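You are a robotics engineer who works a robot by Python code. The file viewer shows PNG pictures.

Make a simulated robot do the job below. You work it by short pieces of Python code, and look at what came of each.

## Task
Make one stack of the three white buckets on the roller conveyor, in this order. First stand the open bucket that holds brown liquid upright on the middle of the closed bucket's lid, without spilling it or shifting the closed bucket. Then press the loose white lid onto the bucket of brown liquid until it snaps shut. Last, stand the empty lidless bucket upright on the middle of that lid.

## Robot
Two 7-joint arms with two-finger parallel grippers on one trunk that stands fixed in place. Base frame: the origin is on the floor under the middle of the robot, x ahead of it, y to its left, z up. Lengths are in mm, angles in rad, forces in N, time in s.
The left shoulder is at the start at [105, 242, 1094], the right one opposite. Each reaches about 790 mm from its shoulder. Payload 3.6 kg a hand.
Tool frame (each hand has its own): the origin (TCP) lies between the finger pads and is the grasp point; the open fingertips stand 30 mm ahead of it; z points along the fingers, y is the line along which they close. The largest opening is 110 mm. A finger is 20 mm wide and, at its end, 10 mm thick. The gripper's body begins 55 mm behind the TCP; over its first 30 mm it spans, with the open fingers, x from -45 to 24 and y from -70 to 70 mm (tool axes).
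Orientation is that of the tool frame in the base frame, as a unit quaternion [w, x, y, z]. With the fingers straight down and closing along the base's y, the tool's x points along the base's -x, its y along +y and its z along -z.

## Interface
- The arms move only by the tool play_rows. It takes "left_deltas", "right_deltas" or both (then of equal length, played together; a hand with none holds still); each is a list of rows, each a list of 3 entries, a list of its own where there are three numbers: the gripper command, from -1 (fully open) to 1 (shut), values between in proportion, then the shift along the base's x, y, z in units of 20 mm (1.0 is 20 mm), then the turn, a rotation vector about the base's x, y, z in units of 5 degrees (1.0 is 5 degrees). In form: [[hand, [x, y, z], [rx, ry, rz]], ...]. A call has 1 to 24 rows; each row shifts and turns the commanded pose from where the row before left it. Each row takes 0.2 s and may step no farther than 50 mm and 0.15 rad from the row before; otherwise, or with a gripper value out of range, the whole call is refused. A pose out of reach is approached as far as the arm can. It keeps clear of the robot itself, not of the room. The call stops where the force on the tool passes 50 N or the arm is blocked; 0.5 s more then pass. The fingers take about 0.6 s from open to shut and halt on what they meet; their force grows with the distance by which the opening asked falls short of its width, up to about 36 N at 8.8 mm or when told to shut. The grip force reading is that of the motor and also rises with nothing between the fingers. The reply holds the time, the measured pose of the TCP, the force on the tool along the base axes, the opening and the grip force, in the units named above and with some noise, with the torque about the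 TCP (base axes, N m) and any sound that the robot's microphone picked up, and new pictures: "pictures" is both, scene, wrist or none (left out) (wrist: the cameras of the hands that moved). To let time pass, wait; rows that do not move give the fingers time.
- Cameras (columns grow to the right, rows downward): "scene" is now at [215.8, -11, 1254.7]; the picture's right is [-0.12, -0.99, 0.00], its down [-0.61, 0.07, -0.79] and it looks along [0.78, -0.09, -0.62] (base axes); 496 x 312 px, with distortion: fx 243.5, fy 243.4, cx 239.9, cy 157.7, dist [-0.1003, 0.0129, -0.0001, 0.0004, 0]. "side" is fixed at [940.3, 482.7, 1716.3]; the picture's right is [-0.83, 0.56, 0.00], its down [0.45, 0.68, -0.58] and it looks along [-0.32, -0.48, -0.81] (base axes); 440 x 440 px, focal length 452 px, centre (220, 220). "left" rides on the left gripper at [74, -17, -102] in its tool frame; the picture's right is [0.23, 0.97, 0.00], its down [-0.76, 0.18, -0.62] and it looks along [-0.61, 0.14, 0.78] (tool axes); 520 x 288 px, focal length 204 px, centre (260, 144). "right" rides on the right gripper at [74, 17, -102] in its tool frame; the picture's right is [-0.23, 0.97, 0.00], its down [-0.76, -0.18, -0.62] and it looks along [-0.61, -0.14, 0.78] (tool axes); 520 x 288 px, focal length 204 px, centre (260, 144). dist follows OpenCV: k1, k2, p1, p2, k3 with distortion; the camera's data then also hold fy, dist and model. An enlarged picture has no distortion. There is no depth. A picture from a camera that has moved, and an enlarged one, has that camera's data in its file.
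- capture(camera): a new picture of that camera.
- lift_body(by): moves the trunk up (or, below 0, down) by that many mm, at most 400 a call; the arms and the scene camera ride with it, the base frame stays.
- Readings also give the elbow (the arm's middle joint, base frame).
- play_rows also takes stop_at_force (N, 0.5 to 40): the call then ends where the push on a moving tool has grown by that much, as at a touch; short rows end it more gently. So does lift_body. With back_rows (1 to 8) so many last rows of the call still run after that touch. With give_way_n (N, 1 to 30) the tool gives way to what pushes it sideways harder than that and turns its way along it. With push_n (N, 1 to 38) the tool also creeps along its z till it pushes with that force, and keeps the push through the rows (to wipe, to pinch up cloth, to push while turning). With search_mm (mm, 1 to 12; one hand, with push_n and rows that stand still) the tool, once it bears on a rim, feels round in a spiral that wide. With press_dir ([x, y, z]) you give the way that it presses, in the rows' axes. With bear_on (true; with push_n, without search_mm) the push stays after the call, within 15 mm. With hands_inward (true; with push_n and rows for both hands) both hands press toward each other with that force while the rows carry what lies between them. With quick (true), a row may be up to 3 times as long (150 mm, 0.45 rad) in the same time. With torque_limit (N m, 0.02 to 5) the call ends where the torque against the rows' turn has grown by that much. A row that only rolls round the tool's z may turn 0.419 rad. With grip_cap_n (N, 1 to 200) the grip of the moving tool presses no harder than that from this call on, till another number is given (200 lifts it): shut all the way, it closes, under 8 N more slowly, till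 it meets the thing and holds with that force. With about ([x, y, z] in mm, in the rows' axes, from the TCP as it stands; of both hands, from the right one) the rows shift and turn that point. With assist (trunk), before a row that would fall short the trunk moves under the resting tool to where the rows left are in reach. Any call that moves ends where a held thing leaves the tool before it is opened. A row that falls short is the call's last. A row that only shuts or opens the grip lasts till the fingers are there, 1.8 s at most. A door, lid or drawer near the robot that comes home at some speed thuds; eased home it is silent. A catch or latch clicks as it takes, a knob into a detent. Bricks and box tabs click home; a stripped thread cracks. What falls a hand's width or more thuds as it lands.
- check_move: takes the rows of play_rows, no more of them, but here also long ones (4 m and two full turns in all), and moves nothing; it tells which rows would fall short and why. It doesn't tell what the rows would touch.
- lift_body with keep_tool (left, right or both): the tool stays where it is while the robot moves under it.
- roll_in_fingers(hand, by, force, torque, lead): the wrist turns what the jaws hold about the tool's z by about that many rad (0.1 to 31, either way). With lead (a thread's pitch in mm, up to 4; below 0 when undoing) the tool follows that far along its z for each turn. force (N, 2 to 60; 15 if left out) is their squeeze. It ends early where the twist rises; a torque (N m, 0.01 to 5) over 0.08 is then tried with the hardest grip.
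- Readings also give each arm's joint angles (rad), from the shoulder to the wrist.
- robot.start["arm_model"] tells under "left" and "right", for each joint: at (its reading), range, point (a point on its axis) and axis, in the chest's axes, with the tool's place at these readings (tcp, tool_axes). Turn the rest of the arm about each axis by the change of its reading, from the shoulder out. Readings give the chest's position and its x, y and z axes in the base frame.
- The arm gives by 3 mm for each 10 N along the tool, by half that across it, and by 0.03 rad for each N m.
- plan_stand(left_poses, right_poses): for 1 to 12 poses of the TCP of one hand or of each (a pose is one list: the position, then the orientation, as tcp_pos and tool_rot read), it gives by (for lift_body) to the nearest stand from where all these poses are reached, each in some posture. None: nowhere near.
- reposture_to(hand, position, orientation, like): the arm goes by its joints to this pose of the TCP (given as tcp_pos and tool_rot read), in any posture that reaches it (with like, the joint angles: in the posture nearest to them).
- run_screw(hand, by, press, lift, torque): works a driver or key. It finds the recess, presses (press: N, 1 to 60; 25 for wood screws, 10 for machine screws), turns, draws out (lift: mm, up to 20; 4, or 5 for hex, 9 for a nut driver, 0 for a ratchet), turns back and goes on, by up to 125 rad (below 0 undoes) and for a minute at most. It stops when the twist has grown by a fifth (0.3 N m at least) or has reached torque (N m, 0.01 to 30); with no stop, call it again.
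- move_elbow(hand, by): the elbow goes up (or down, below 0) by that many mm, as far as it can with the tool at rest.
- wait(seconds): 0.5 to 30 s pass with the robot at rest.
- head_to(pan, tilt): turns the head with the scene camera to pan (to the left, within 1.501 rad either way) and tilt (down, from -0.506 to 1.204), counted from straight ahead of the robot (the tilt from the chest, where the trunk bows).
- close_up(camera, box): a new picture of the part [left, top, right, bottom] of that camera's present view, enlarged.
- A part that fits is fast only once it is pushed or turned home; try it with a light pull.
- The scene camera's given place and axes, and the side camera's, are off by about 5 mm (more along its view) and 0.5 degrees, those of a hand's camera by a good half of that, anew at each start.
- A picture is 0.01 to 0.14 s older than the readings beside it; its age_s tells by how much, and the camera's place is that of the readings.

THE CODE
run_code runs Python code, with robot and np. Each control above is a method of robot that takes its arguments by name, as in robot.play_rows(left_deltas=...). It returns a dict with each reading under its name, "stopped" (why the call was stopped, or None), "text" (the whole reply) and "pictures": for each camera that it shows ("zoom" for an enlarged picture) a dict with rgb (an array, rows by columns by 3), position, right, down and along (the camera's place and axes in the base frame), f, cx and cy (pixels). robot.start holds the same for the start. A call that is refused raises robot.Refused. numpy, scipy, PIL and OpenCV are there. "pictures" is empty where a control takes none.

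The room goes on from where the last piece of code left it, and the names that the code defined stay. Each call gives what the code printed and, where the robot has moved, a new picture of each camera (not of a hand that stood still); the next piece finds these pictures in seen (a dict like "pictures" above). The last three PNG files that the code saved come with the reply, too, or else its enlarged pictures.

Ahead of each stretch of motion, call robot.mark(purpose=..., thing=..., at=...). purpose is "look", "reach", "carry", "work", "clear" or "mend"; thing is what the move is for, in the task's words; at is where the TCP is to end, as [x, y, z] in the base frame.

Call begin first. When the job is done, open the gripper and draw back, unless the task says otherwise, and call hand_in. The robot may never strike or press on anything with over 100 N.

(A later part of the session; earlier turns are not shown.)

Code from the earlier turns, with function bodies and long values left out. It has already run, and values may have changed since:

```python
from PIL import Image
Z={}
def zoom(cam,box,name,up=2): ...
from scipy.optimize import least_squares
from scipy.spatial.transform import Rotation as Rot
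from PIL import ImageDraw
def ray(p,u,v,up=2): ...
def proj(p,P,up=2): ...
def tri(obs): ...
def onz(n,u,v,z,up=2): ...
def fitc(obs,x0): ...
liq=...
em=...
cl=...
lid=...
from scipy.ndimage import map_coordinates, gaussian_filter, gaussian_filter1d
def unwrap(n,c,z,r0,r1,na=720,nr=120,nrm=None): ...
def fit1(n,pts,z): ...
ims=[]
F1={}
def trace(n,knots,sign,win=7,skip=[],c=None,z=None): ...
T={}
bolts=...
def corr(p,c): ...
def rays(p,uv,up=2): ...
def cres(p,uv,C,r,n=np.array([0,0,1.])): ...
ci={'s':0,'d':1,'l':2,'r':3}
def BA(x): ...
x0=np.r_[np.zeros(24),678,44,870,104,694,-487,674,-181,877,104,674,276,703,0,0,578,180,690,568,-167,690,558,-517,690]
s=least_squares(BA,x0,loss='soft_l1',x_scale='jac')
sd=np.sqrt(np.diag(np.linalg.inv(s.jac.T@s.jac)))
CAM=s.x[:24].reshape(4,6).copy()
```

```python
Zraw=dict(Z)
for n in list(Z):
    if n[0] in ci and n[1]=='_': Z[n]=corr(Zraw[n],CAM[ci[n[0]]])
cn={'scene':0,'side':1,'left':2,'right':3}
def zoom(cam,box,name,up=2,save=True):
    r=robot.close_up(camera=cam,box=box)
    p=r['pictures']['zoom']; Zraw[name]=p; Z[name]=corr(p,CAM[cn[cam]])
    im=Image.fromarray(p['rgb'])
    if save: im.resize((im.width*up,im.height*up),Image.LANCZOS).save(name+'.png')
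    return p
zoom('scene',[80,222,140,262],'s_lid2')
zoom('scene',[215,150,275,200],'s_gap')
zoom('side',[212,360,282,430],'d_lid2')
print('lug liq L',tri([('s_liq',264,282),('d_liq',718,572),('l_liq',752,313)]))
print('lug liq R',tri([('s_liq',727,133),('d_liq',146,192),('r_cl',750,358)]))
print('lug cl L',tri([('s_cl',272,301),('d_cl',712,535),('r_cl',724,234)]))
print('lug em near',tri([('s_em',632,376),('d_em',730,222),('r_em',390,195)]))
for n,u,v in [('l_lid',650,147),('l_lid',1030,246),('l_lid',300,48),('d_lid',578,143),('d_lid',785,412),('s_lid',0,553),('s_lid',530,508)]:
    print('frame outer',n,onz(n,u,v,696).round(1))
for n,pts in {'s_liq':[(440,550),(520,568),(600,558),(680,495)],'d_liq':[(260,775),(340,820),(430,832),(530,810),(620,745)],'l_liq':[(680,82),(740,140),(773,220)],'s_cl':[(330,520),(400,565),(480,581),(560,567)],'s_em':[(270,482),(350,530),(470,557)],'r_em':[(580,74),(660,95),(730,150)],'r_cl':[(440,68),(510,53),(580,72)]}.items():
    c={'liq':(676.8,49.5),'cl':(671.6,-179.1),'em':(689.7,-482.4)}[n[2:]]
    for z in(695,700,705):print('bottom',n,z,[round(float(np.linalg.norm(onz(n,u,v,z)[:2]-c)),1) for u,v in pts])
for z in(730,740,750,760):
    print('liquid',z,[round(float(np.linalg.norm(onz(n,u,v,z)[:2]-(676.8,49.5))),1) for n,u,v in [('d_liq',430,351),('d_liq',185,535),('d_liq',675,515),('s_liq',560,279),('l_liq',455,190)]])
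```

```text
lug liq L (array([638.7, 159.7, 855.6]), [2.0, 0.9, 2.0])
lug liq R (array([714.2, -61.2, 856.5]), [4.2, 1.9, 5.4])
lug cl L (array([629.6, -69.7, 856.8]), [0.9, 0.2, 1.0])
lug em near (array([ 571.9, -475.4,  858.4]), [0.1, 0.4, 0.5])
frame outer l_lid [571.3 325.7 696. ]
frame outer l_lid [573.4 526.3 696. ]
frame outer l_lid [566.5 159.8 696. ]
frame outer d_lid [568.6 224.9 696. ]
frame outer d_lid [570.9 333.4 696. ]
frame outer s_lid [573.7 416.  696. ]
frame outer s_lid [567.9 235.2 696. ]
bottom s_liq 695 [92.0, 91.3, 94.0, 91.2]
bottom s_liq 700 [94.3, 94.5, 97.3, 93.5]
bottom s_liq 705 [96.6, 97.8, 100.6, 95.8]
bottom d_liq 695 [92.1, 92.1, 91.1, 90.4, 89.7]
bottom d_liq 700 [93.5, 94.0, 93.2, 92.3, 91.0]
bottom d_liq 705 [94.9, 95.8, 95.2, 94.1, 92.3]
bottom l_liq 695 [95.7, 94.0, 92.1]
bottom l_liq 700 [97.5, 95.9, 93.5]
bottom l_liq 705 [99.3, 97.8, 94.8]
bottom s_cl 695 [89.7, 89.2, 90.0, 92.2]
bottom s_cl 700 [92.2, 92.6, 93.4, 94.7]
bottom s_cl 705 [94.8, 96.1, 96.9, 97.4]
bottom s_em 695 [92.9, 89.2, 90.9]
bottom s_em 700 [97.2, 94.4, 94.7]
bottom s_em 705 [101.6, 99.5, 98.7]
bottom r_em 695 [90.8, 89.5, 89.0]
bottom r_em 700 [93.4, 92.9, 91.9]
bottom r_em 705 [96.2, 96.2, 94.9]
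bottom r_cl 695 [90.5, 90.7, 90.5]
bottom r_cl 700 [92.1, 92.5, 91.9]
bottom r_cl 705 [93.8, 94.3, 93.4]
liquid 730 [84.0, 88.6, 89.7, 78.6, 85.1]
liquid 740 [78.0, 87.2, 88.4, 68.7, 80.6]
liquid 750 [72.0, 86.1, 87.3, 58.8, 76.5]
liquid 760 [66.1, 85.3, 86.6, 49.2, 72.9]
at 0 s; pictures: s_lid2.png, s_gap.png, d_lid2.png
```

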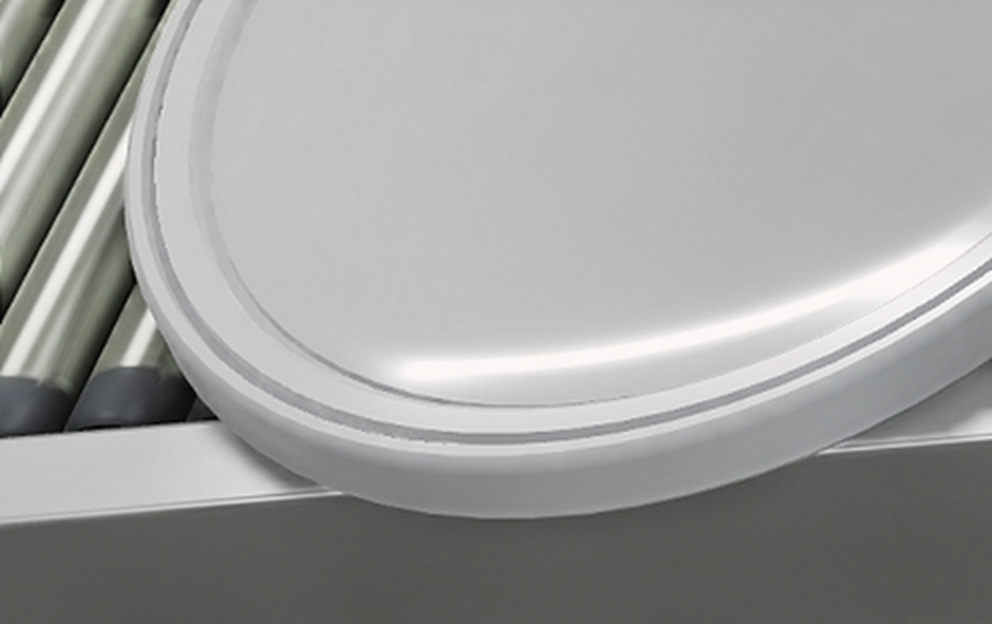

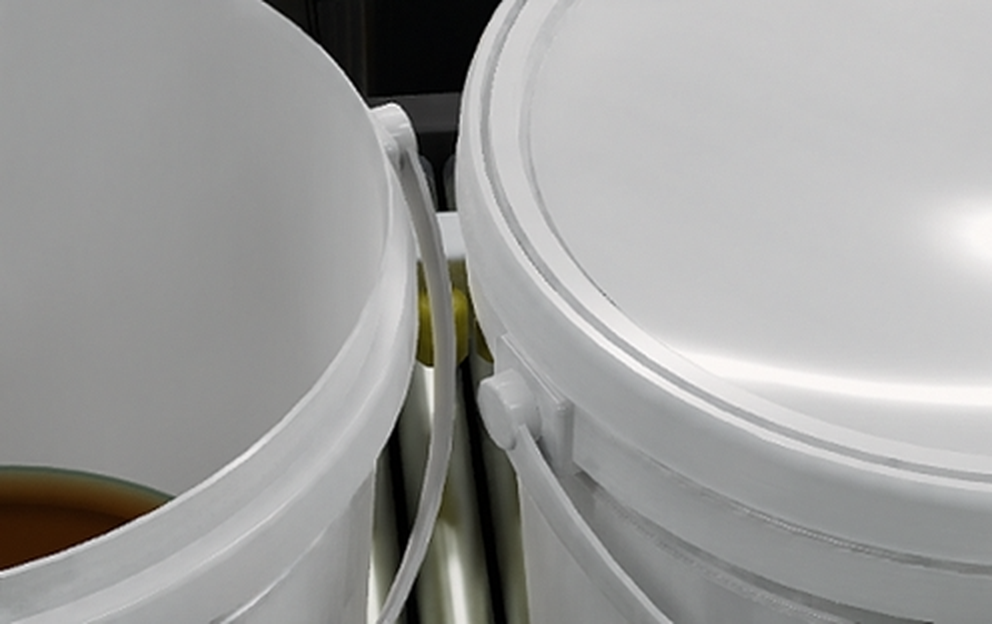

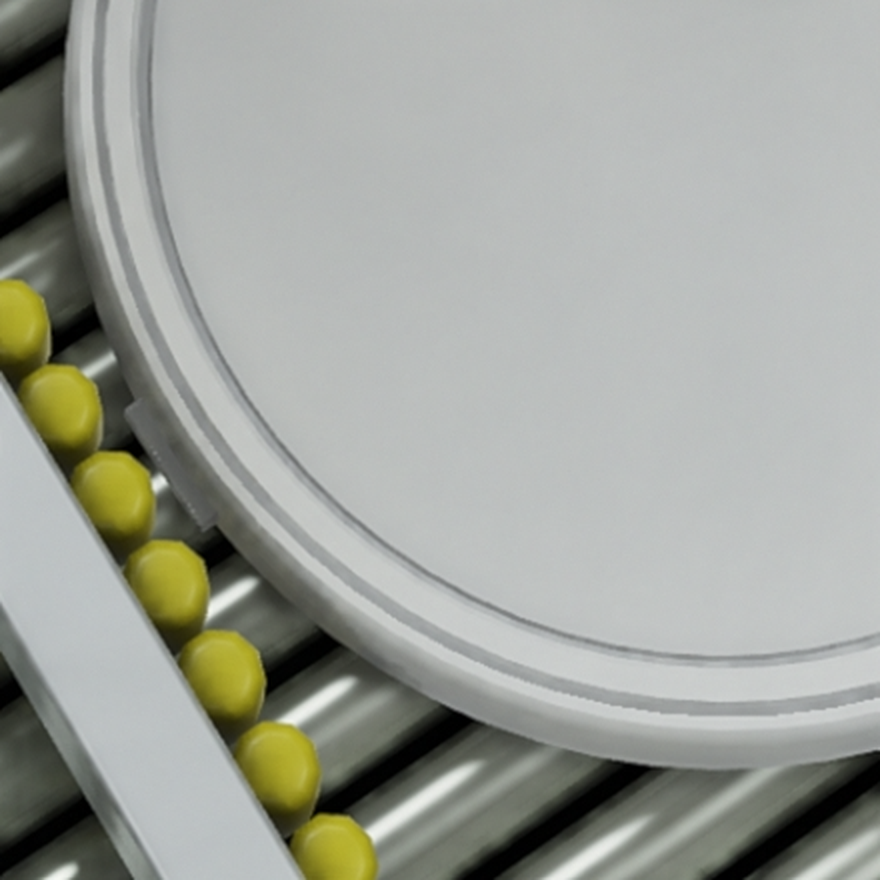

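```python
import time
def q_of(R):
    q=Rot.from_matrix(R).as_quat();return [float(q[3]),float(q[0]),float(q[1]),float(q[2])]
def R_of(q): return Rot.from_quat([q[1],q[2],q[3],q[0]]).as_matrix()
t0=time.time()
for z in(730,860,1090,1230):
    for x in(660,700,740,780,820):
        r=robot.plan_stand(left_poses=[[x,242,z,0,0,1,0]])
        print(z,x,r['text'].replace('\n',' | ')[:200])
print(time.time()-t0)
AM=robot.start['arm_model']
for h in AM:
    P=np.array(AM[h]['point']);print(np.linalg.norm(P[3]-P[1]),np.linalg.norm(P[5]-P[3]),np.linalg.norm(np.array(AM[h]['tcp'])-P[5]))
zoom('scene',[255,15,425,135],'s_grip')
zoom('side',[205,0,305,100],'d_grip')
zoom('scene',[0,50,110,160],'s_gripl')
```

```text
730 660 by: -200.0
730 700 by: -200.0
730 740 by: -200.0
730 780 by: None
730 820 by: None
860 660 by: -200.0
860 700 by: -200.0
860 740 by: -200.0
860 780 by: None
860 820 by: None
1090 660 by: None
1090 700 by: None
1090 740 by: None
1090 780 by: None
1090 820 by: None
1230 660 by: None
1230 700 by: None
1230 740 by: None
1230 780 by: None
1230 820 by: None
0.8682923316955566
313.36486720754135 289.40730813163646 190.00371049008487
313.31954934220107 289.41902148960423 189.979841035832
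at 0 s; pictures: scene, side, s_grip.png, d_grip.png, s_gripl.png
```

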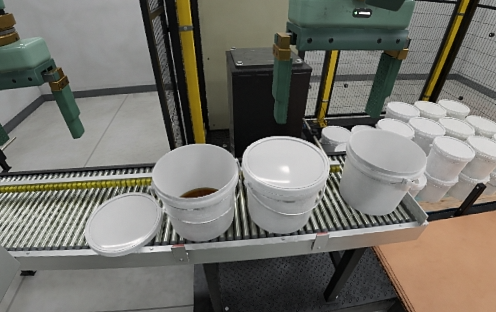

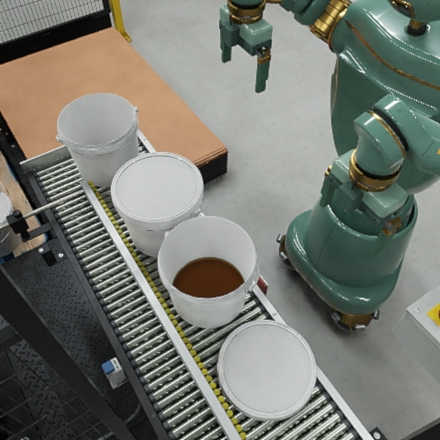

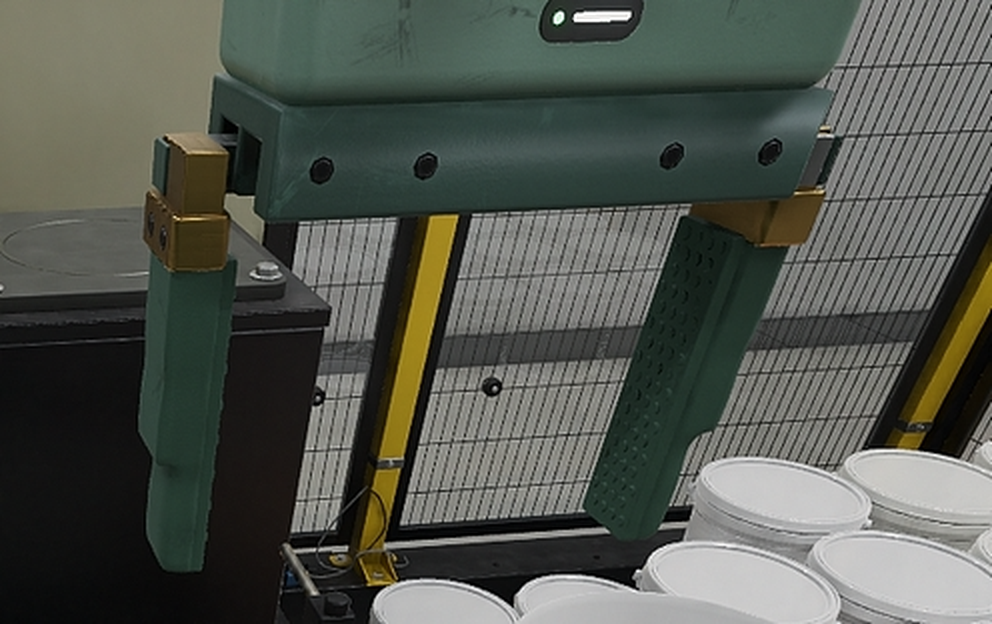

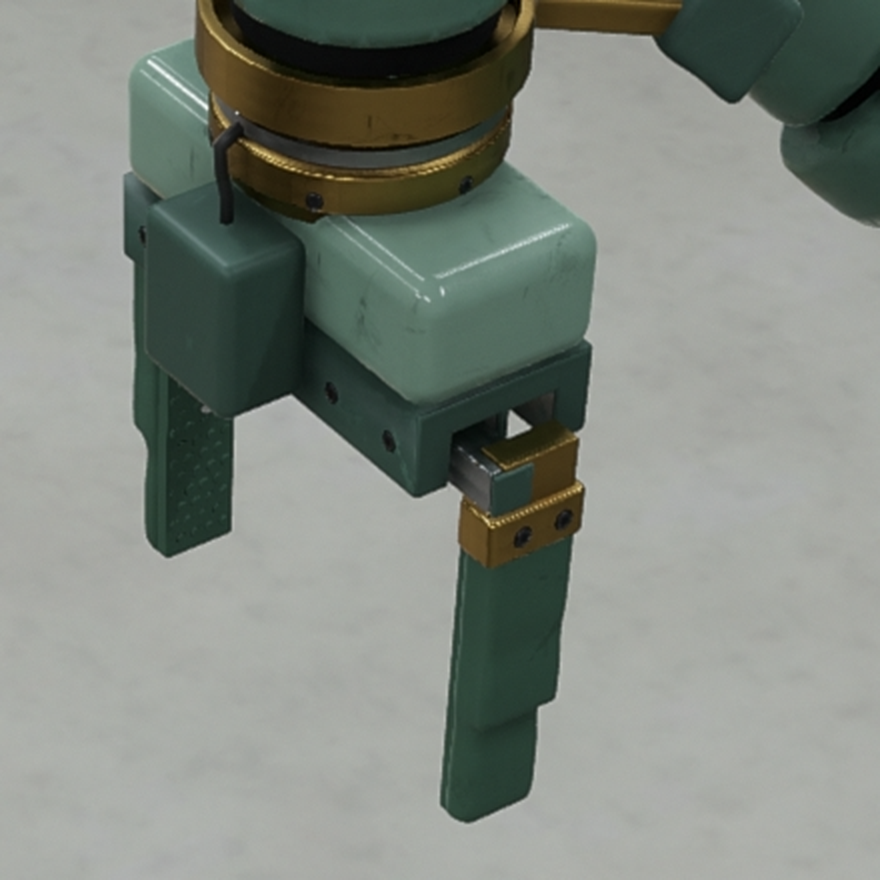

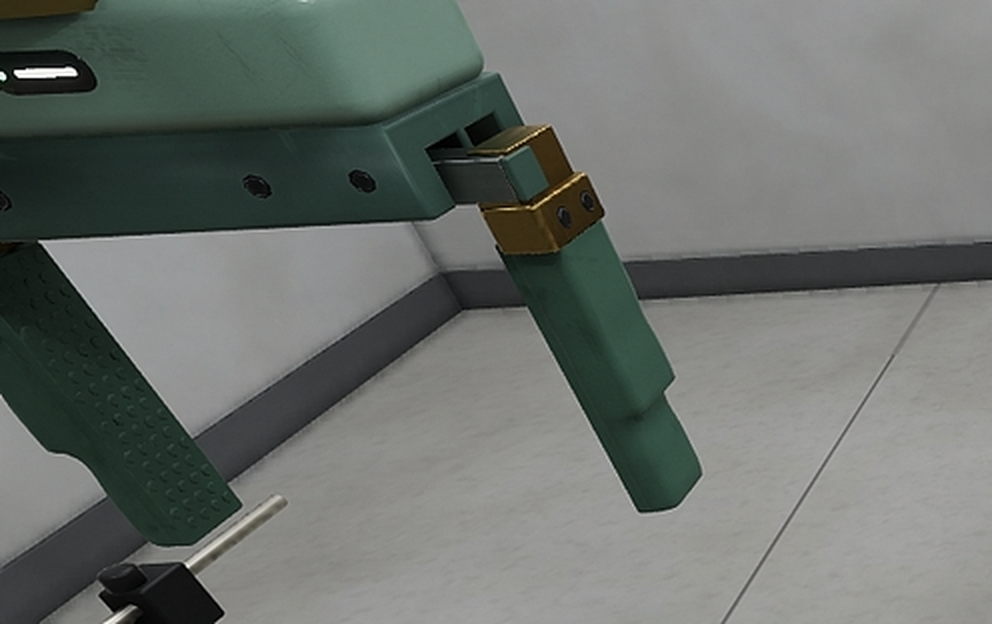

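```python
for z in(730,800,860,950,1030,1090,1160,1230):
    print(z,[(x,robot.plan_stand(left_poses=[[x,242,z,0,0,1,0]])['by']) for x in range(560,800,20)])
L0=np.array(robot.start['left_tcp_pos'])
for P in([660,242,860],[700,242,860],[760,242,860],[660,242,1090],[700,242,1090],[660,242,1230],[700,242,730]):
    r=robot.check_move(left_deltas=[[-1,list((np.array(P)-L0)/20),[0,0,0]]]);print(P,r['text']);
print(r.keys())
```

```text
730 [(560, 0.0), (580, -100.0), (600, -100.0), (620, -100.0), (640, -200.0), (660, -200.0), (680, -200.0), (700, -200.0), (720, -200.0), (740, -200.0), (760, -200.0), (780, None)]
800 [(560, 0.0), (580, 0.0), (600, -100.0), (620, -100.0), (640, -200.0), (660, -200.0), (680, -200.0), (700, -200.0), (720, -200.0), (740, -200.0), (760, -200.0), (780, None)]
860 [(560, 0.0), (580, 0.0), (600, -100.0), (620, -100.0), (640, -200.0), (660, -200.0), (680, -200.0), (700, -200.0), (720, -200.0), (740, -200.0), (760, None), (780, None)]
950 [(560, 0.0), (580, 0.0), (600, -100.0), (620, -100.0), (640, -100.0), (660, -200.0), (680, -200.0), (700, -200.0), (720, None), (740, None), (760, None), (780, None)]
1030 [(560, 0.0), (580, 0.0), (600, -100.0), (620, -100.0), (640, -100.0), (660, -100.0), (680, None), (700, None), (720, None), (740, None), (760, None), (780, None)]
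1090 [(560, 0.0), (580, 0.0), (600, 0.0), (620, 0.0), (640, 0.0), (660, None), (680, None), (700, None), (720, None), (740, None), (760, None), (780, None)]
1160 [(560, 100.0), (580, 100.0), (600, 0.0), (620, 100.0), (640, None), (660, None), (680, None), (700, None), (720, None), (740, None), (760, None), (780, None)]
1230 [(560, 200.0), (580, 200.0), (600, 200.0), (620, None), (640, None), (660, None), (680, None), (700, None), (720, None), (740, None), (760, None), (780, None)]
[660, 242, 860] every row is in reach
[700, 242, 860] every row is in reach
[760, 242, 860] left hand would fall short: row 1 (row 1: the arm is stretched; short by 74.0 mm and 0.0 rad; the last pose is in reach with the trunk moved by -150.0 mm; with assist the robot looks for a place from which the rows are in reach)
[660, 242, 1090] every row is in reach
[700, 242, 1090] left hand would fall short: row 1 (row 1: the arm is stretched; short by 22.0 mm and 0.0 rad; no clear posture reaches the last pose from here; it does with the tool turned by [0.367, -0.367, 0.0] rad about the base axes; with assist the robot looks for a place from which the rows are in reach)
[660, 242, 1230] left hand would fall short: row 1 (row 1: joint 5 at its end (1 is at the shoulder); short by 164.0 mm and 0.0 rad; no clear posture reaches the last pose from here; it does with the tool turned by [0.0, -0.524, 0.0] rad about the base axes; with assist the robot looks for a place from which the rows are in reach)
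[700, 242, 730] left hand would fall short: row 1 (row 1: the arm is stretched; short by 25.0 mm and 0.0 rad; the last pose is in reach with the trunk moved by -100.0 mm; with assist the robot looks for a place from which the rows are in reach)
dict_keys(['stopped', 'text', 'left hand would fall short', 'pictures'])
at 0 s; pictures: scene, side
```

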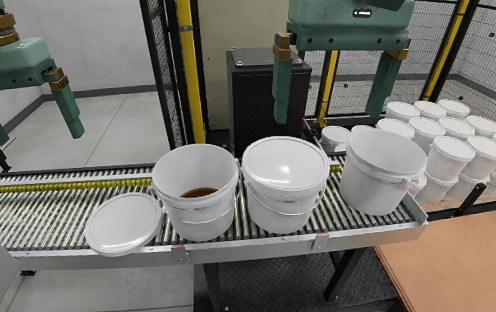

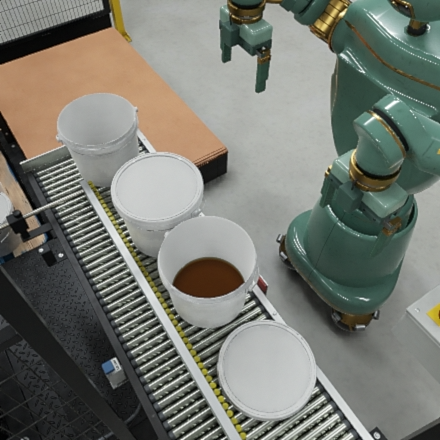

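```python
def az(a): a=np.radians(a);return np.array([np.cos(a),np.sin(a),0.])
EZ=np.array([0,0,1.])
Cl=np.array([676.8,49.5,878.2]);Cc=np.array([671.6,-179.1,884.4]);Cd=np.array([671.7,278.5,712.3]);Ce=np.array([689.7,-482.4,878.2])
def hres(x):
    t=np.linspace(0,np.pi,400)[:,None]
    P=np.array([Cl[0],Cl[1],856])+114*np.cos(t)*az(109)+np.sin(t)*(x[0]*az(199)-x[1]*EZ)
    o=[]
    for n,pts in {'s_liq':[(350,412),(420,452),(510,468),(600,450),(690,392)],'l_liq':[(500,61),(570,76),(640,125),(710,220)],'r_cl':[(800,85),(880,22),(750,160)]}.items():
        uv=proj(Z[n],P)
        o+=[np.linalg.norm(uv-p,axis=1).min() for p in pts]
    return o
s=least_squares(hres,[105,45]);print('handle',s.x,s.fun.round(1))
for k in('scene','side','left','right'): Z[k]=corr(robot.start['pictures'][k],CAM[cn[k]])
print('box corner',tri([('side',405*2,312*2),('left',383*2,38*2)]))
print('guide',tri([('s_cl',795,193),('d_em',333,762),('r_cl',209,446)]))
def fk(h,q):
    m=AM[h];R=np.eye(3);t=np.zeros(3);pts=[]
    for i in range(7):
        a=np.array(m['axis'][i]);a=a/np.linalg.norm(a);p=np.array(m['point'][i])
        pts.append(R@p+t)
        Ri=Rot.from_rotvec(a*(q[i]-m['at'][i])).as_matrix()
        t=R@(p-Ri@p)+t;R=R@Ri
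    return R@np.array(m['tcp'])+t,R@np.array(m['tool_axes']).T,np.array(pts)
def chest(r): return np.array(r['chest position']),np.array(r['chest axes']).T
ch0=chest(robot.start)
def ik(h,P,R,q0,ch,w=1.0):
    rg=np.array(AM[h]['range']);q0=np.clip(q0,rg[:,0]+.03,rg[:,1]-.03)
    def f(q):
        p,Rq,_=fk(h,q)
        return np.r_[ch[1]@p+ch[0]-P,200*Rot.from_matrix(ch[1]@Rq@R.T).as_rotvec(),w*(q-q0),3*((q-rg.mean(1))/(np.ptp(rg,axis=1)/2))**7]
    s=least_squares(f,q0,bounds=(rg[:,0],rg[:,1]));pts=fk(h,s.x)[2]
    return s.x,np.abs(s.fun[:6]).max(),(ch[1]@pts[3]+ch[0]).round()
p,R,_=fk('right',robot.start['right_joint angles']);print(ch0[1]@p+ch0[0],(ch0[1]@R).round(3))
def rimR(a,tilt):
    # closing line radial at azimuth a, fingers leaning in by tilt (deg)
    y=-az(a);z=-EZ;t=np.radians(tilt)
    z2=np.cos(t)*z+np.sin(t)*y;y2=np.cos(t)*y-np.sin(t)*z
    return np.c_[np.cross(y2,z2),y2,z2]
def longrows(P0,R0,wps,g=0):
    rows=[]
    for P,R in wps:
        rows.append([g,list((np.array(P)-P0)/20),list(np.degrees(Rot.from_matrix(R@R0.T).as_rotvec())/5)]);P0=np.array(P);R0=R
    return rows
S=robot.start
Rg=rimR(199,3.4);print(Rg.round(3))
G=Cl+103.5*az(199)-20*EZ;Pl=np.r_[Cc[:2],1062]+103.5*az(199)-20*EZ
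wps=[(G+80*EZ,Rg),(G,Rg),(G+215*EZ,Rg),(Pl+30*EZ,Rg),(Pl,Rg),(Pl+80*EZ,Rg)]
print(robot.check_move(right_deltas=longrows(np.array(S['right_tcp_pos']),R_of(S['right_tool_rot']),wps))['text'])
q=np.array(S['right_joint angles'])
for P,R in wps:
    q,e,el=ik('right',P,R,q,ch0);print(P.round(),q.round(2),round(e,2),el)
```

```text
handle [111.74143682  56.0623362 ] [3.9 2.9 0.8 1.8 1.3 1.4 2.  1.6 4.3 2.3 0.7 0.9]
box corner (array([460.2, 390.3, 944.1]), [2.4, 2.4])
guide (array([ 786.2, -413.4,  752.9]), [1.3, 1.0, 0.8])
[ 451.92893316 -147.46292264 1155.7175805 ] [[-1.     0.001 -0.   ]
 [ 0.     1.     0.   ]
 [ 0.     0.    -1.   ]]
[[-0.326  0.944  0.056]
 [ 0.946  0.325  0.019]
 [ 0.     0.059 -0.998]]
every row is in reach
[579.  16. 938.] [ 1.96  0.07 -1.69  1.2  -1.99  1.79 -1.34] 0.01 [ 416. -234. 1136.]
[579.  16. 858.] [ 1.83  0.06 -1.75  1.19 -2.02  1.63 -1.26] 0.0 [ 419. -232. 1092.]
[ 579.   16. 1073.] [ 2.23  0.   -1.71  1.   -1.85  2.01 -1.57] 0.01 [ 392. -213. 1217.]
[ 574. -213. 1072.] [ 2.3   0.63 -1.78  1.45 -1.89  2.02 -1.77] 0.0 [ 346. -402. 1214.]
[ 574. -213. 1042.] [ 2.24  0.65 -1.77  1.5  -1.91  1.96 -1.72] 0.0 [ 350. -409. 1197.]
[ 574. -213. 1122.] [ 2.4   0.58 -1.8   1.34 -1.88  2.14 -1.9 ] 0.01 [ 341. -388. 1240.]
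at 0 s; pictures: scene, side
```

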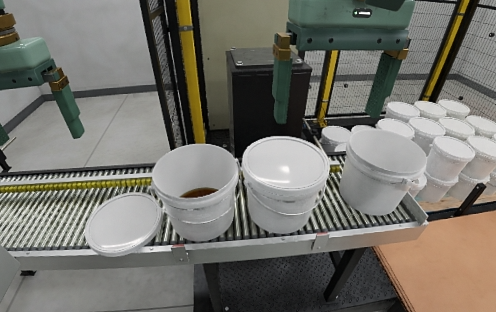

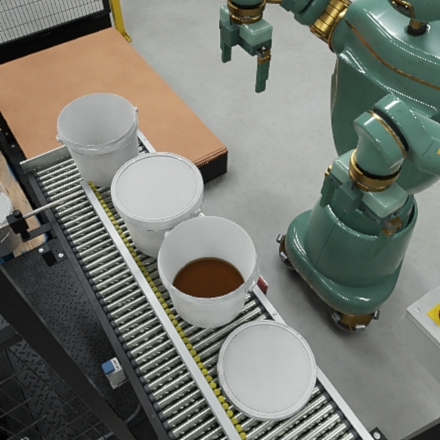

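```python
zoom('left',[340,0,520,130],'l_box')
zoom('side',[340,270,440,390],'d_box')
zoom('scene',[0,220,110,312],'s_box')
```

```text
at 0 s; pictures: l_box.png, d_box.png, s_box.png
```

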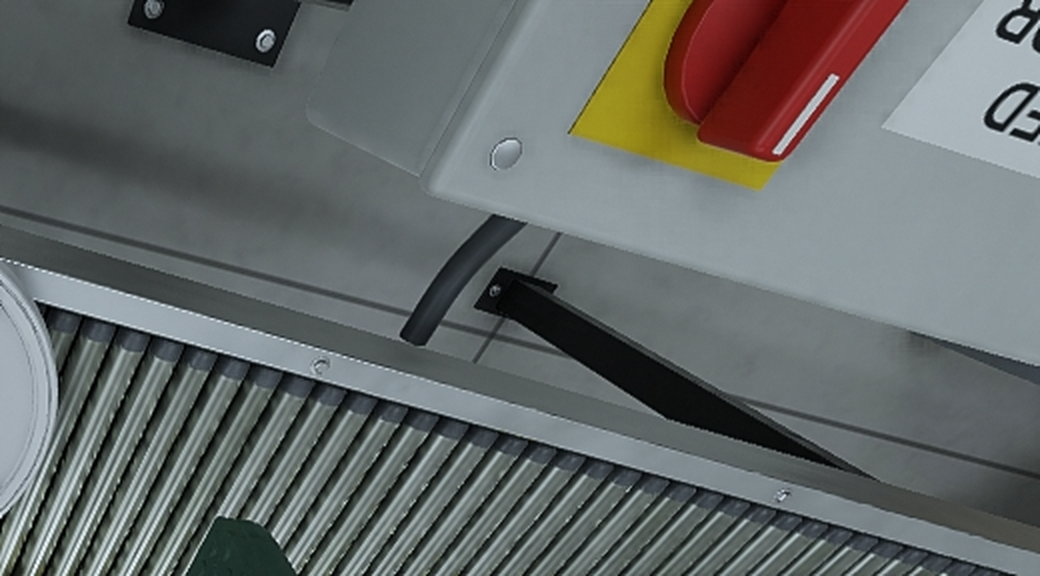

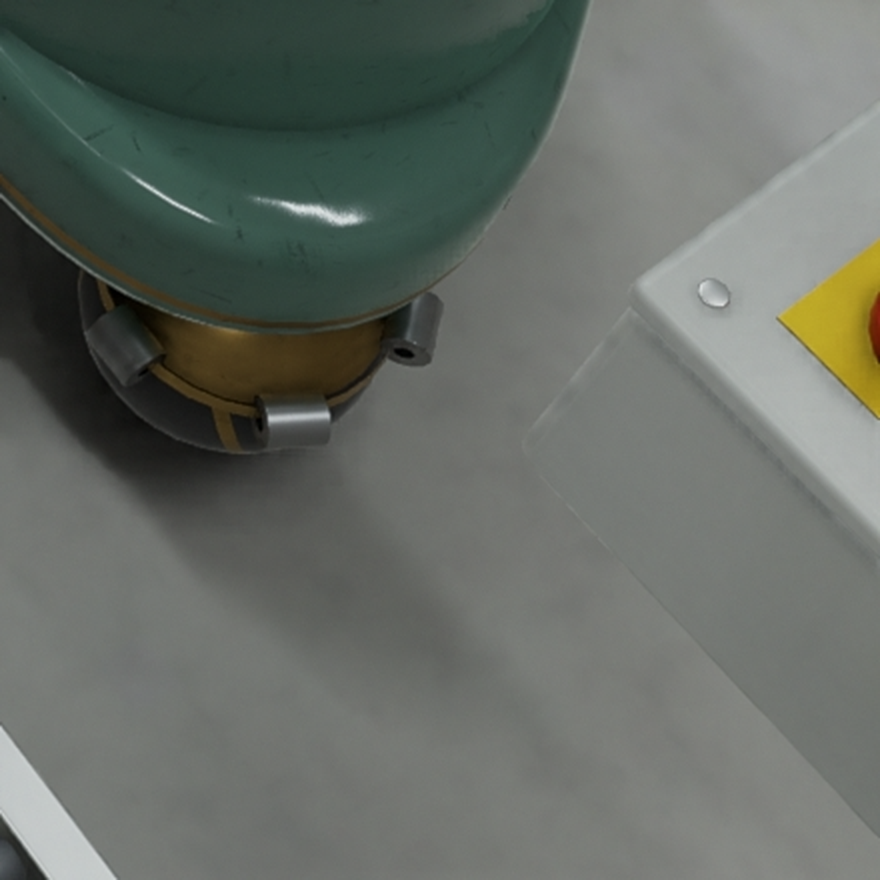

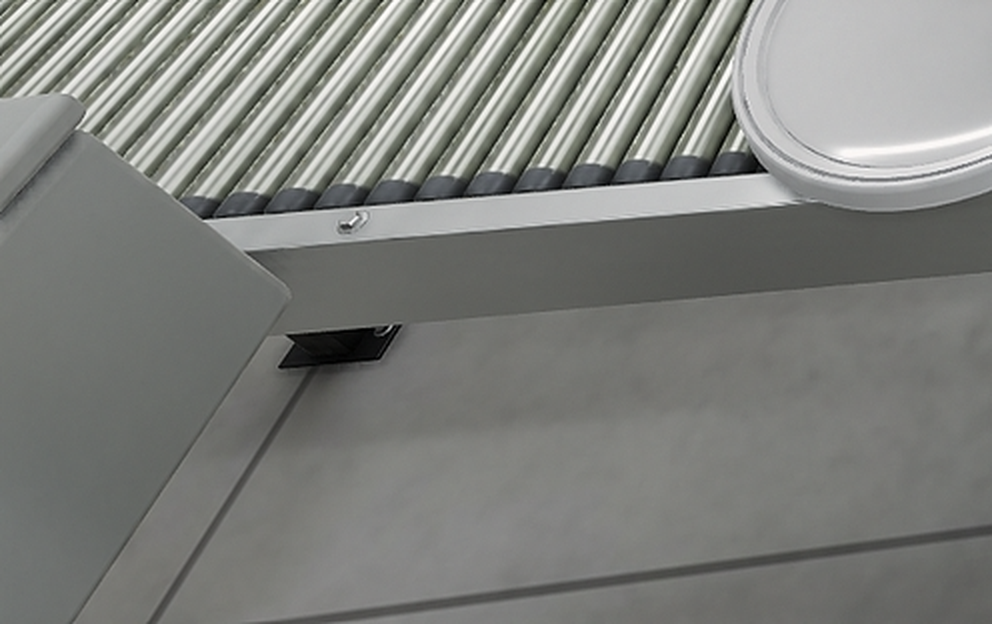

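```python
from scipy.interpolate import PchipInterpolator
S=robot.start
GR={'left':110.,'right':110.}
def gcmd(w): return float(np.clip(1-2*w/110,-1,1))
def pose(h,r=None):
    r=r or S;return np.array(r[h+'_tcp_pos'],float),R_of(r[h+'_tool_rot'])
def ease(n,a=0.25):
    t=(np.arange(n)+.5)/n;v=np.minimum(1,np.minimum(t,1-t)/a);v=np.sin(v*np.pi/2);return np.r_[0,np.cumsum(v)/v.sum()]
def path(P0,R0,wps,n,a=0.25,ts=None):
    Ps=np.array([P0]+[w[0] for w in wps]);Rs=[R0]+[w[1] for w in wps]
    rv=np.array([Rot.from_matrix(R@R0.T).as_rotvec() for R in Rs])
    if ts is None:
        d=np.maximum(np.linalg.norm(np.diff(Ps,axis=0),axis=1),300*np.linalg.norm(np.diff(rv,axis=0),axis=1))+1e-6
        ts=np.r_[0,np.cumsum(d)/d.sum()]
    s=ease(n,a);P=PchipInterpolator(ts,Ps)(s);V=PchipInterpolator(ts,rv)(s)
    return P,[Rot.from_rotvec(v).as_matrix()@R0 for v in V]
def torows(P,Rs,w):
    n=len(P)-1;w=np.broadcast_to(w,(n,))
    return [[gcmd(w[i]),[float(x) for x in(P[i+1]-P[i])/20],[float(x) for x in np.degrees(Rot.from_matrix(Rs[i+1]@Rs[i].T).as_rotvec())/5]] for i in range(n)]
def show(r,hs=('left','right')):
    print('t',r['t'],'stopped',r['stopped'],'chest',r.get('chest position'))
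    for h in hs: print(' ',h,r[h+'_tcp_pos'],r[h+'_tool_rot'],'F',r[h+'_ft_force'],'M',r[h+'_wrist_torque'],'open',r[h+'_opening'],r[h+'_finger_force'],'\n    q',r[h+'_joint angles'],'elbow',r[h+'_elbow'])
    for k in r:
        if k not in robot.start: print('  *',k,r[k])
def play(**k):
    global S
    S=robot.play_rows(**k);show(S,[h for h in('left','right') if h+'_deltas' in k]);return S
G=Cl+103.5*az(199)-22*EZ+[0,1,0]
pre=G-Rg[:,2]*75
P,Rs=path(*pose('right'),[(pre+[-8,-8,60],Rg),(pre,Rg)],14,ts=[0,.8,1])
rows=torows(P,Rs,np.maximum(44,np.linspace(105,20,14)))
print(max(np.linalg.norm(r[2]) for r in rows)*.0873,robot.check_move(right_deltas=rows)['text'])
if max(np.linalg.norm(r[2]) for r in rows)*.0873>.148:
    P,Rs=path(*pose('right'),[(pre+[-8,-8,60],Rg),(pre,Rg)],18,ts=[0,.85,1]);rows=torows(P,Rs,np.maximum(44,np.linspace(105,20,18)))
robot.mark(purpose='reach',thing='open bucket that holds brown liquid',at=G.tolist())
play(right_deltas=rows);print(pre)
```

```text
0.19843330949084095 every row is in reach
Traceback (most recent call last):
  File "code14", line 37, in <module>
    play(right_deltas=rows);print(pre)
    ~~~~^^^^^^^^^^^^^^^^^^^
  File "code14", line 28, in play
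    S=robot.play_rows(**k);show(S,[h for h in('left','right') if h+'_deltas' in k]);return S
Refused: row 4 steps farther than a row can; nothing moved
at 0 s; pictures: scene, side
```

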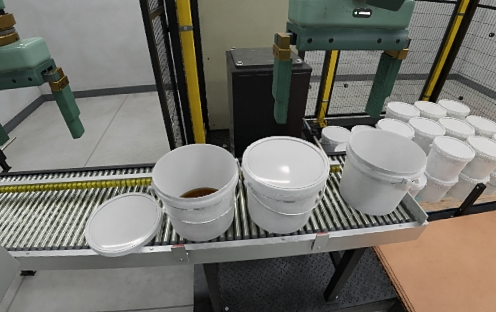

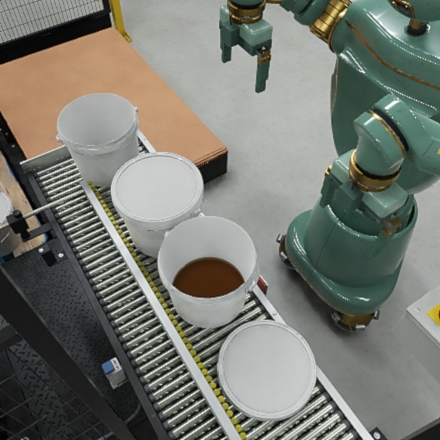

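```python
def path(P0,R0,wps,n,a=0.25,ts=None,even=True):
    Ps=np.array([P0]+[w[0] for w in wps]);Rs=[R0]+[w[1] for w in wps]
    rv=np.array([Rot.from_matrix(R@R0.T).as_rotvec() for R in Rs])
    X=np.c_[Ps,250*rv]
    if ts is None:
        d=np.linalg.norm(np.diff(X,axis=0),axis=1)+1e-6;ts=np.r_[0,np.cumsum(d)/d.sum()]
    f=PchipInterpolator(ts,X);s=ease(n,a)
    if even:
        u=np.linspace(0,1,400);L=np.r_[0,np.cumsum(np.linalg.norm(np.diff(f(u),axis=0),axis=1)+1e-9)];s=np.interp(s,L/L[-1],u)
    Y=f(s)
    return Y[:,:3],[Rot.from_rotvec(v/250).as_matrix()@R0 for v in Y[:,3:]]
def mx(rows): return round(max(np.linalg.norm(r[1]) for r in rows)*20,1),round(max(np.linalg.norm(r[2]) for r in rows)*.08727,3)
P,Rs=path(*pose('right'),[(pre+[-8,-8,45],Rg),(pre,Rg)],15)
rows=torows(P,Rs,np.maximum(44,np.linspace(105,20,15)));print(mx(rows))
robot.mark(purpose='reach',thing='open bucket that holds brown liquid',at=G.tolist())
play(right_deltas=rows);print(pre,q_of(Rg))
```

```text
(np.float64(37.5), np.float64(0.14))
t 4.2 stopped None chest [87.6, 0.2, 1096.9]
  right [574.4, 15.9, 932.1] [0.017, 0.58, 0.814, 0.025] F [-0.1, -0.5, 0.1] M [0.02, 0.03, -0.03] open 44.9 0.1 
    q [1.944, 0.084, -1.681, 1.236, -2.012, 1.785, -1.316] elbow [416.0, -240.3, 1133.3]
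  * right joints allow a turn about the tool's z of [4.712, -1.745]
[574.73318159  15.35557602 931.06798709] [0.017227275625065996, 0.5804473651813398, 0.8137571936492624, 0.02415174968103503]
at 4 s; pictures: scene, right, side
```

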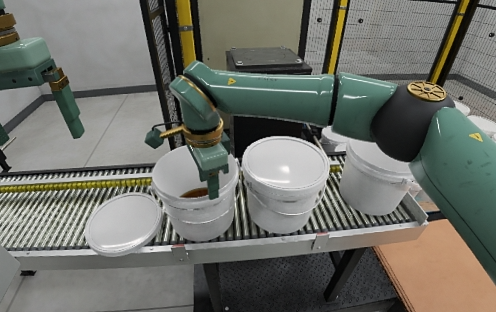

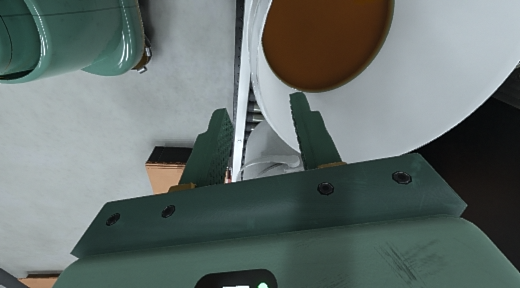

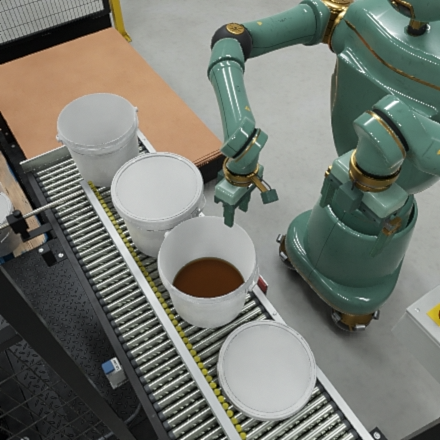

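```python
def camR(p): return np.c_[p['right'],p['down'],p['along']]
LOC={k:np.r_[camR(robot.start['pictures'][k]).T@CAM[cn[k]][:3],camR(robot.start['pictures'][k]).T@CAM[cn[k]][3:]] for k in cn}
def corrl(p,l): R=camR(p);return corr(p,np.r_[R@l[:3],R@l[3:]])
CAMOF={n:{'s':'scene','d':'side','l':'left','r':'right'}[n[0]] for n in Zraw}
def zoom(cam,box,name,up=2,save=True):
    r=robot.close_up(camera=cam,box=box) if box is not None else robot.capture(camera=cam)
    p=r['pictures']['zoom' if box is not None else cam]; Zraw[name]=p; Z[name]=corrl(p,LOC[cam]);CAMOF[name]=cam
    im=Image.fromarray(p['rgb'])
    if save: im.resize((im.width*up,im.height*up),Image.LANCZOS).save(name+'.png')
    return Z[name]
def circ(C,r,n=EZ,k=120):
    n=np.array(n,float)/np.linalg.norm(n);a=np.cross([0,1,0],n);a/=np.linalg.norm(a);b=np.cross(n,a)
    t=np.linspace(0,2*np.pi,k,endpoint=False)[:,None];return np.array(C)+r*(np.cos(t)*a+np.sin(t)*b)
def overlay(name,sets,up=2,out=None):
    p=Z[name];im=Image.fromarray(p['rgb']);im=im.resize((im.width*up,im.height*up),Image.LANCZOS);d=ImageDraw.Draw(im)
    for P,c in zip(sets,['red','blue','lime','magenta','orange','cyan']):
        P=np.atleast_2d(P);P=P[(P-p['position'])@p['along']>5]
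        for u,v in proj(p,P,up):
            if abs(u)<5000 and abs(v)<5000:d.ellipse([u-1.5,v-1.5,u+.5,v+.5],fill=c)
    im.save((out or name)+'.png')
def tips(h,r=None):
    r=r or S;P,R=pose(h,r);w=r[h+'_opening']/2
    return np.array([P+R@[x,y,30] for x in(-10,10) for y in(-w,w)])
zoom('right',None,'r_a',save=False);overlay('r_a',[circ(Cl,103.6),circ(Cc,104.9),tips('right')])
zoom('scene',[150,130,260,215],'s_a',save=False);overlay('s_a',[circ(Cl,103.6),circ(Cc,104.9),tips('right')])
zoom('side',[190,165,290,265],'d_a',save=False);overlay('d_a',[circ(Cl,103.6),circ(Cc,104.9),tips('right')])
S_a=S
```

```text
at 4 s; pictures: r_a.png, s_a.png, d_a.png
```

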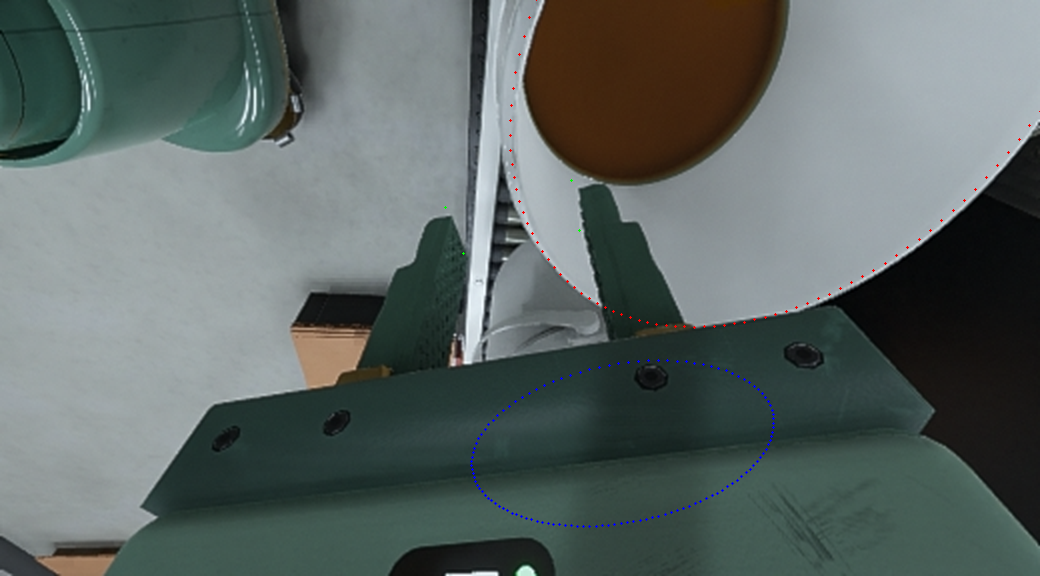

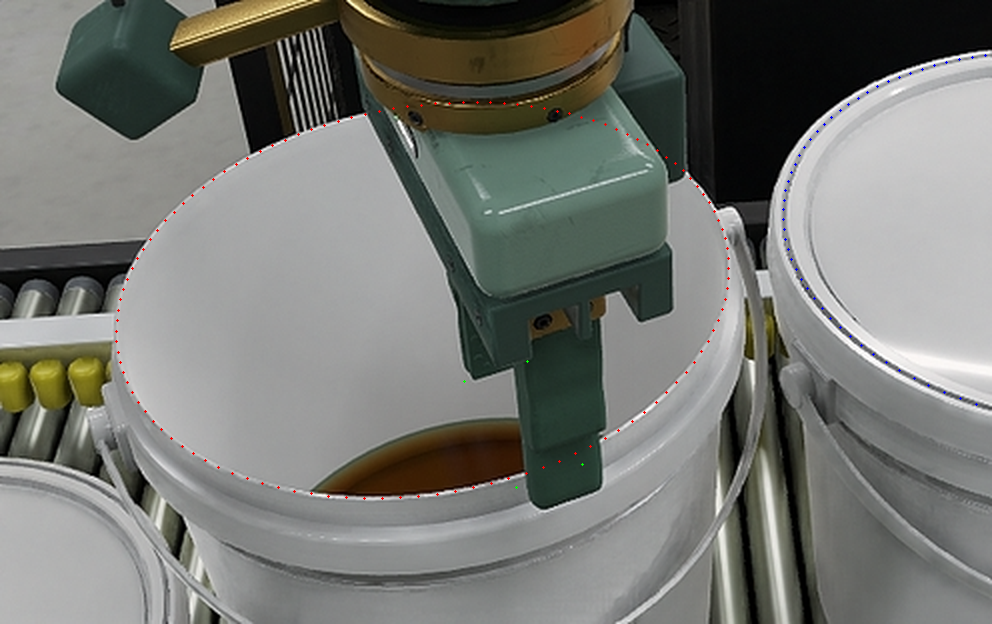

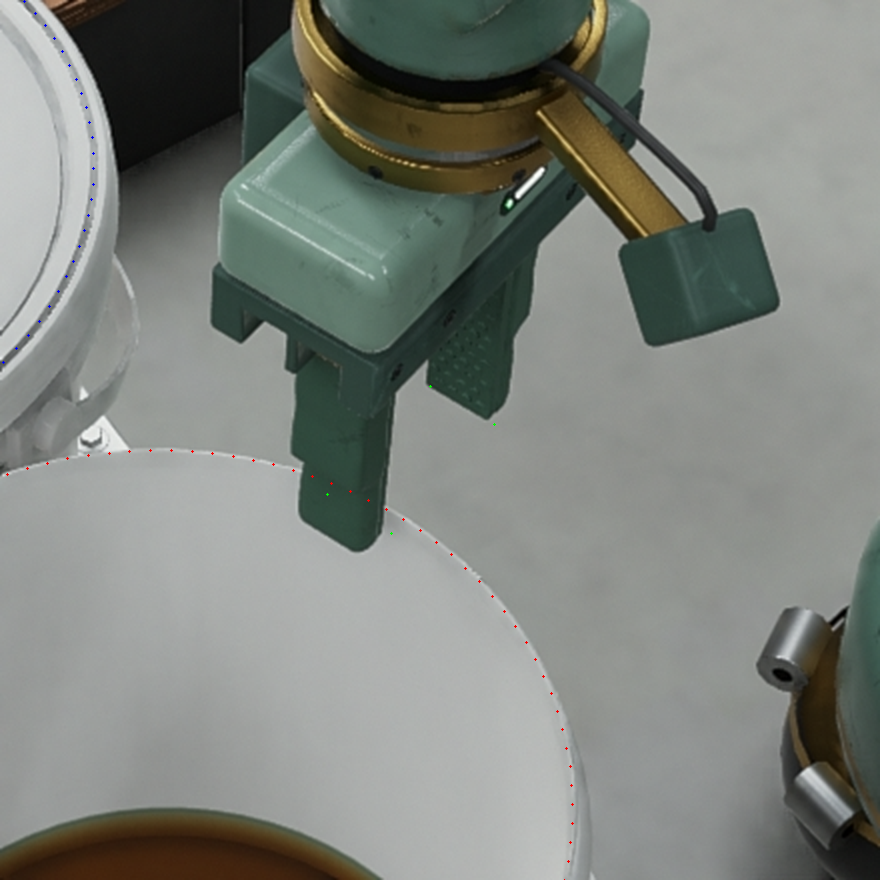

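```python
G=Cl+104.2*az(199)-24*EZ+[0,-0.7,0]
P0,R0=pose('right')
P,Rs=path(P0,Rg,[(G,Rg)],6,a=.3)
rows=torows(P,Rs,[44,40,36,34,32,30])
play(right_deltas=rows)
if S['stopped'] is None and np.linalg.norm(S['right_ft_force'])<3:
    z3=[0,0,0]
    play(right_deltas=[[gcmd(16),z3,z3],[gcmd(6),z3,z3],[1,z3,z3],[1,z3,z3],[1,z3,z3]])
```

```text
t 5.7 stopped None chest [87.6, 0.2, 1096.9]
  right [577.7, 13.8, 856.1] [0.015, 0.58, 0.814, 0.023] F [0.2, -0.2, -0.5] M [0.0, -0.02, 0.01] open 31.4 0.1 
    q [1.805, 0.072, -1.726, 1.199, -2.058, 1.655, -1.271] elbow [417.8, -234.4, 1084.1]
  * right joints allow a turn about the tool's z of [4.538, -1.745]
t 7.2 stopped None chest [87.2, 0.5, 1097.0]
  right [578.6, 14.8, 855.9] [0.019, 0.577, 0.816, 0.026] F [-0.4, 1.6, 0.9] M [-0.14, -0.16, 0.27] open 11.5 36.3 
    q [1.806, 0.073, -1.728, 1.21, -2.065, 1.649, -1.265] elbow [417.4, -238.2, 1085.9]
  * left_mean force [0.21, 0.12, 0.09]
  * right_mean force [-0.71, 1.02, 0.91]
  * right joints allow a turn about the tool's z of [4.538, -1.745]
at 7 s; pictures: scene, right, side
```

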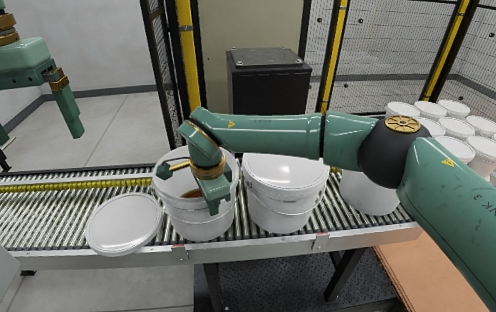

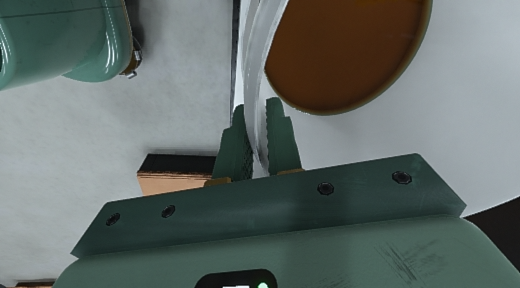

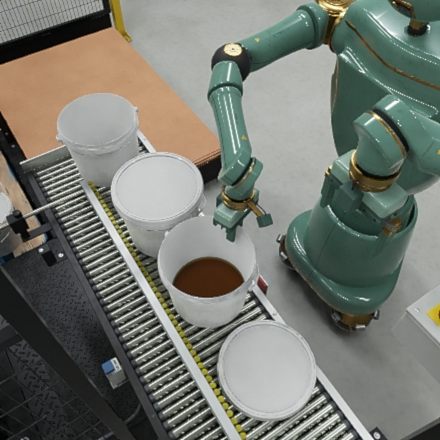

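```python
zoom('right',[180,40,380,200],'r_g0')
S_g=S
Pl=np.r_[Cc[:2],1062]+104.2*az(199)-22*EZ
robot.mark(purpose='carry',thing='open bucket that holds brown liquid',at=Pl.tolist())
P0,R0=pose('right')
tang=np.cross(-az(199),EZ)   # turning about this raises the far side
R1=Rot.from_rotvec(tang*0.02).as_matrix()@R0
P,Rs=path(P0,R0,[(P0+[-1,4,12],R1),(P0+[-2,9,35],R1)],5,a=.35)
play(right_deltas=torows(P,Rs,0))
zoom('right',[180,40,380,200],'r_g1')
zoom('side',[135,175,285,325],'d_g1')
```

```text
t 8.7 stopped None chest [87.5, 0.6, 1096.8]
  right [575.0, 22.5, 889.3] [0.024, 0.581, 0.813, 0.029] F [0.5, 0.3, -9.2] M [-0.26, 0.63, -0.03] open 11.4 35.9 
    q [1.873, 0.063, -1.71, 1.232, -2.046, 1.696, -1.248] elbow [418.2, -233.6, 1110.5]
  * right joints allow a turn about the tool's z of [4.538, -1.745]
at 9 s; pictures: scene, right, side, r_g0.png, r_g1.png, d_g1.png
```

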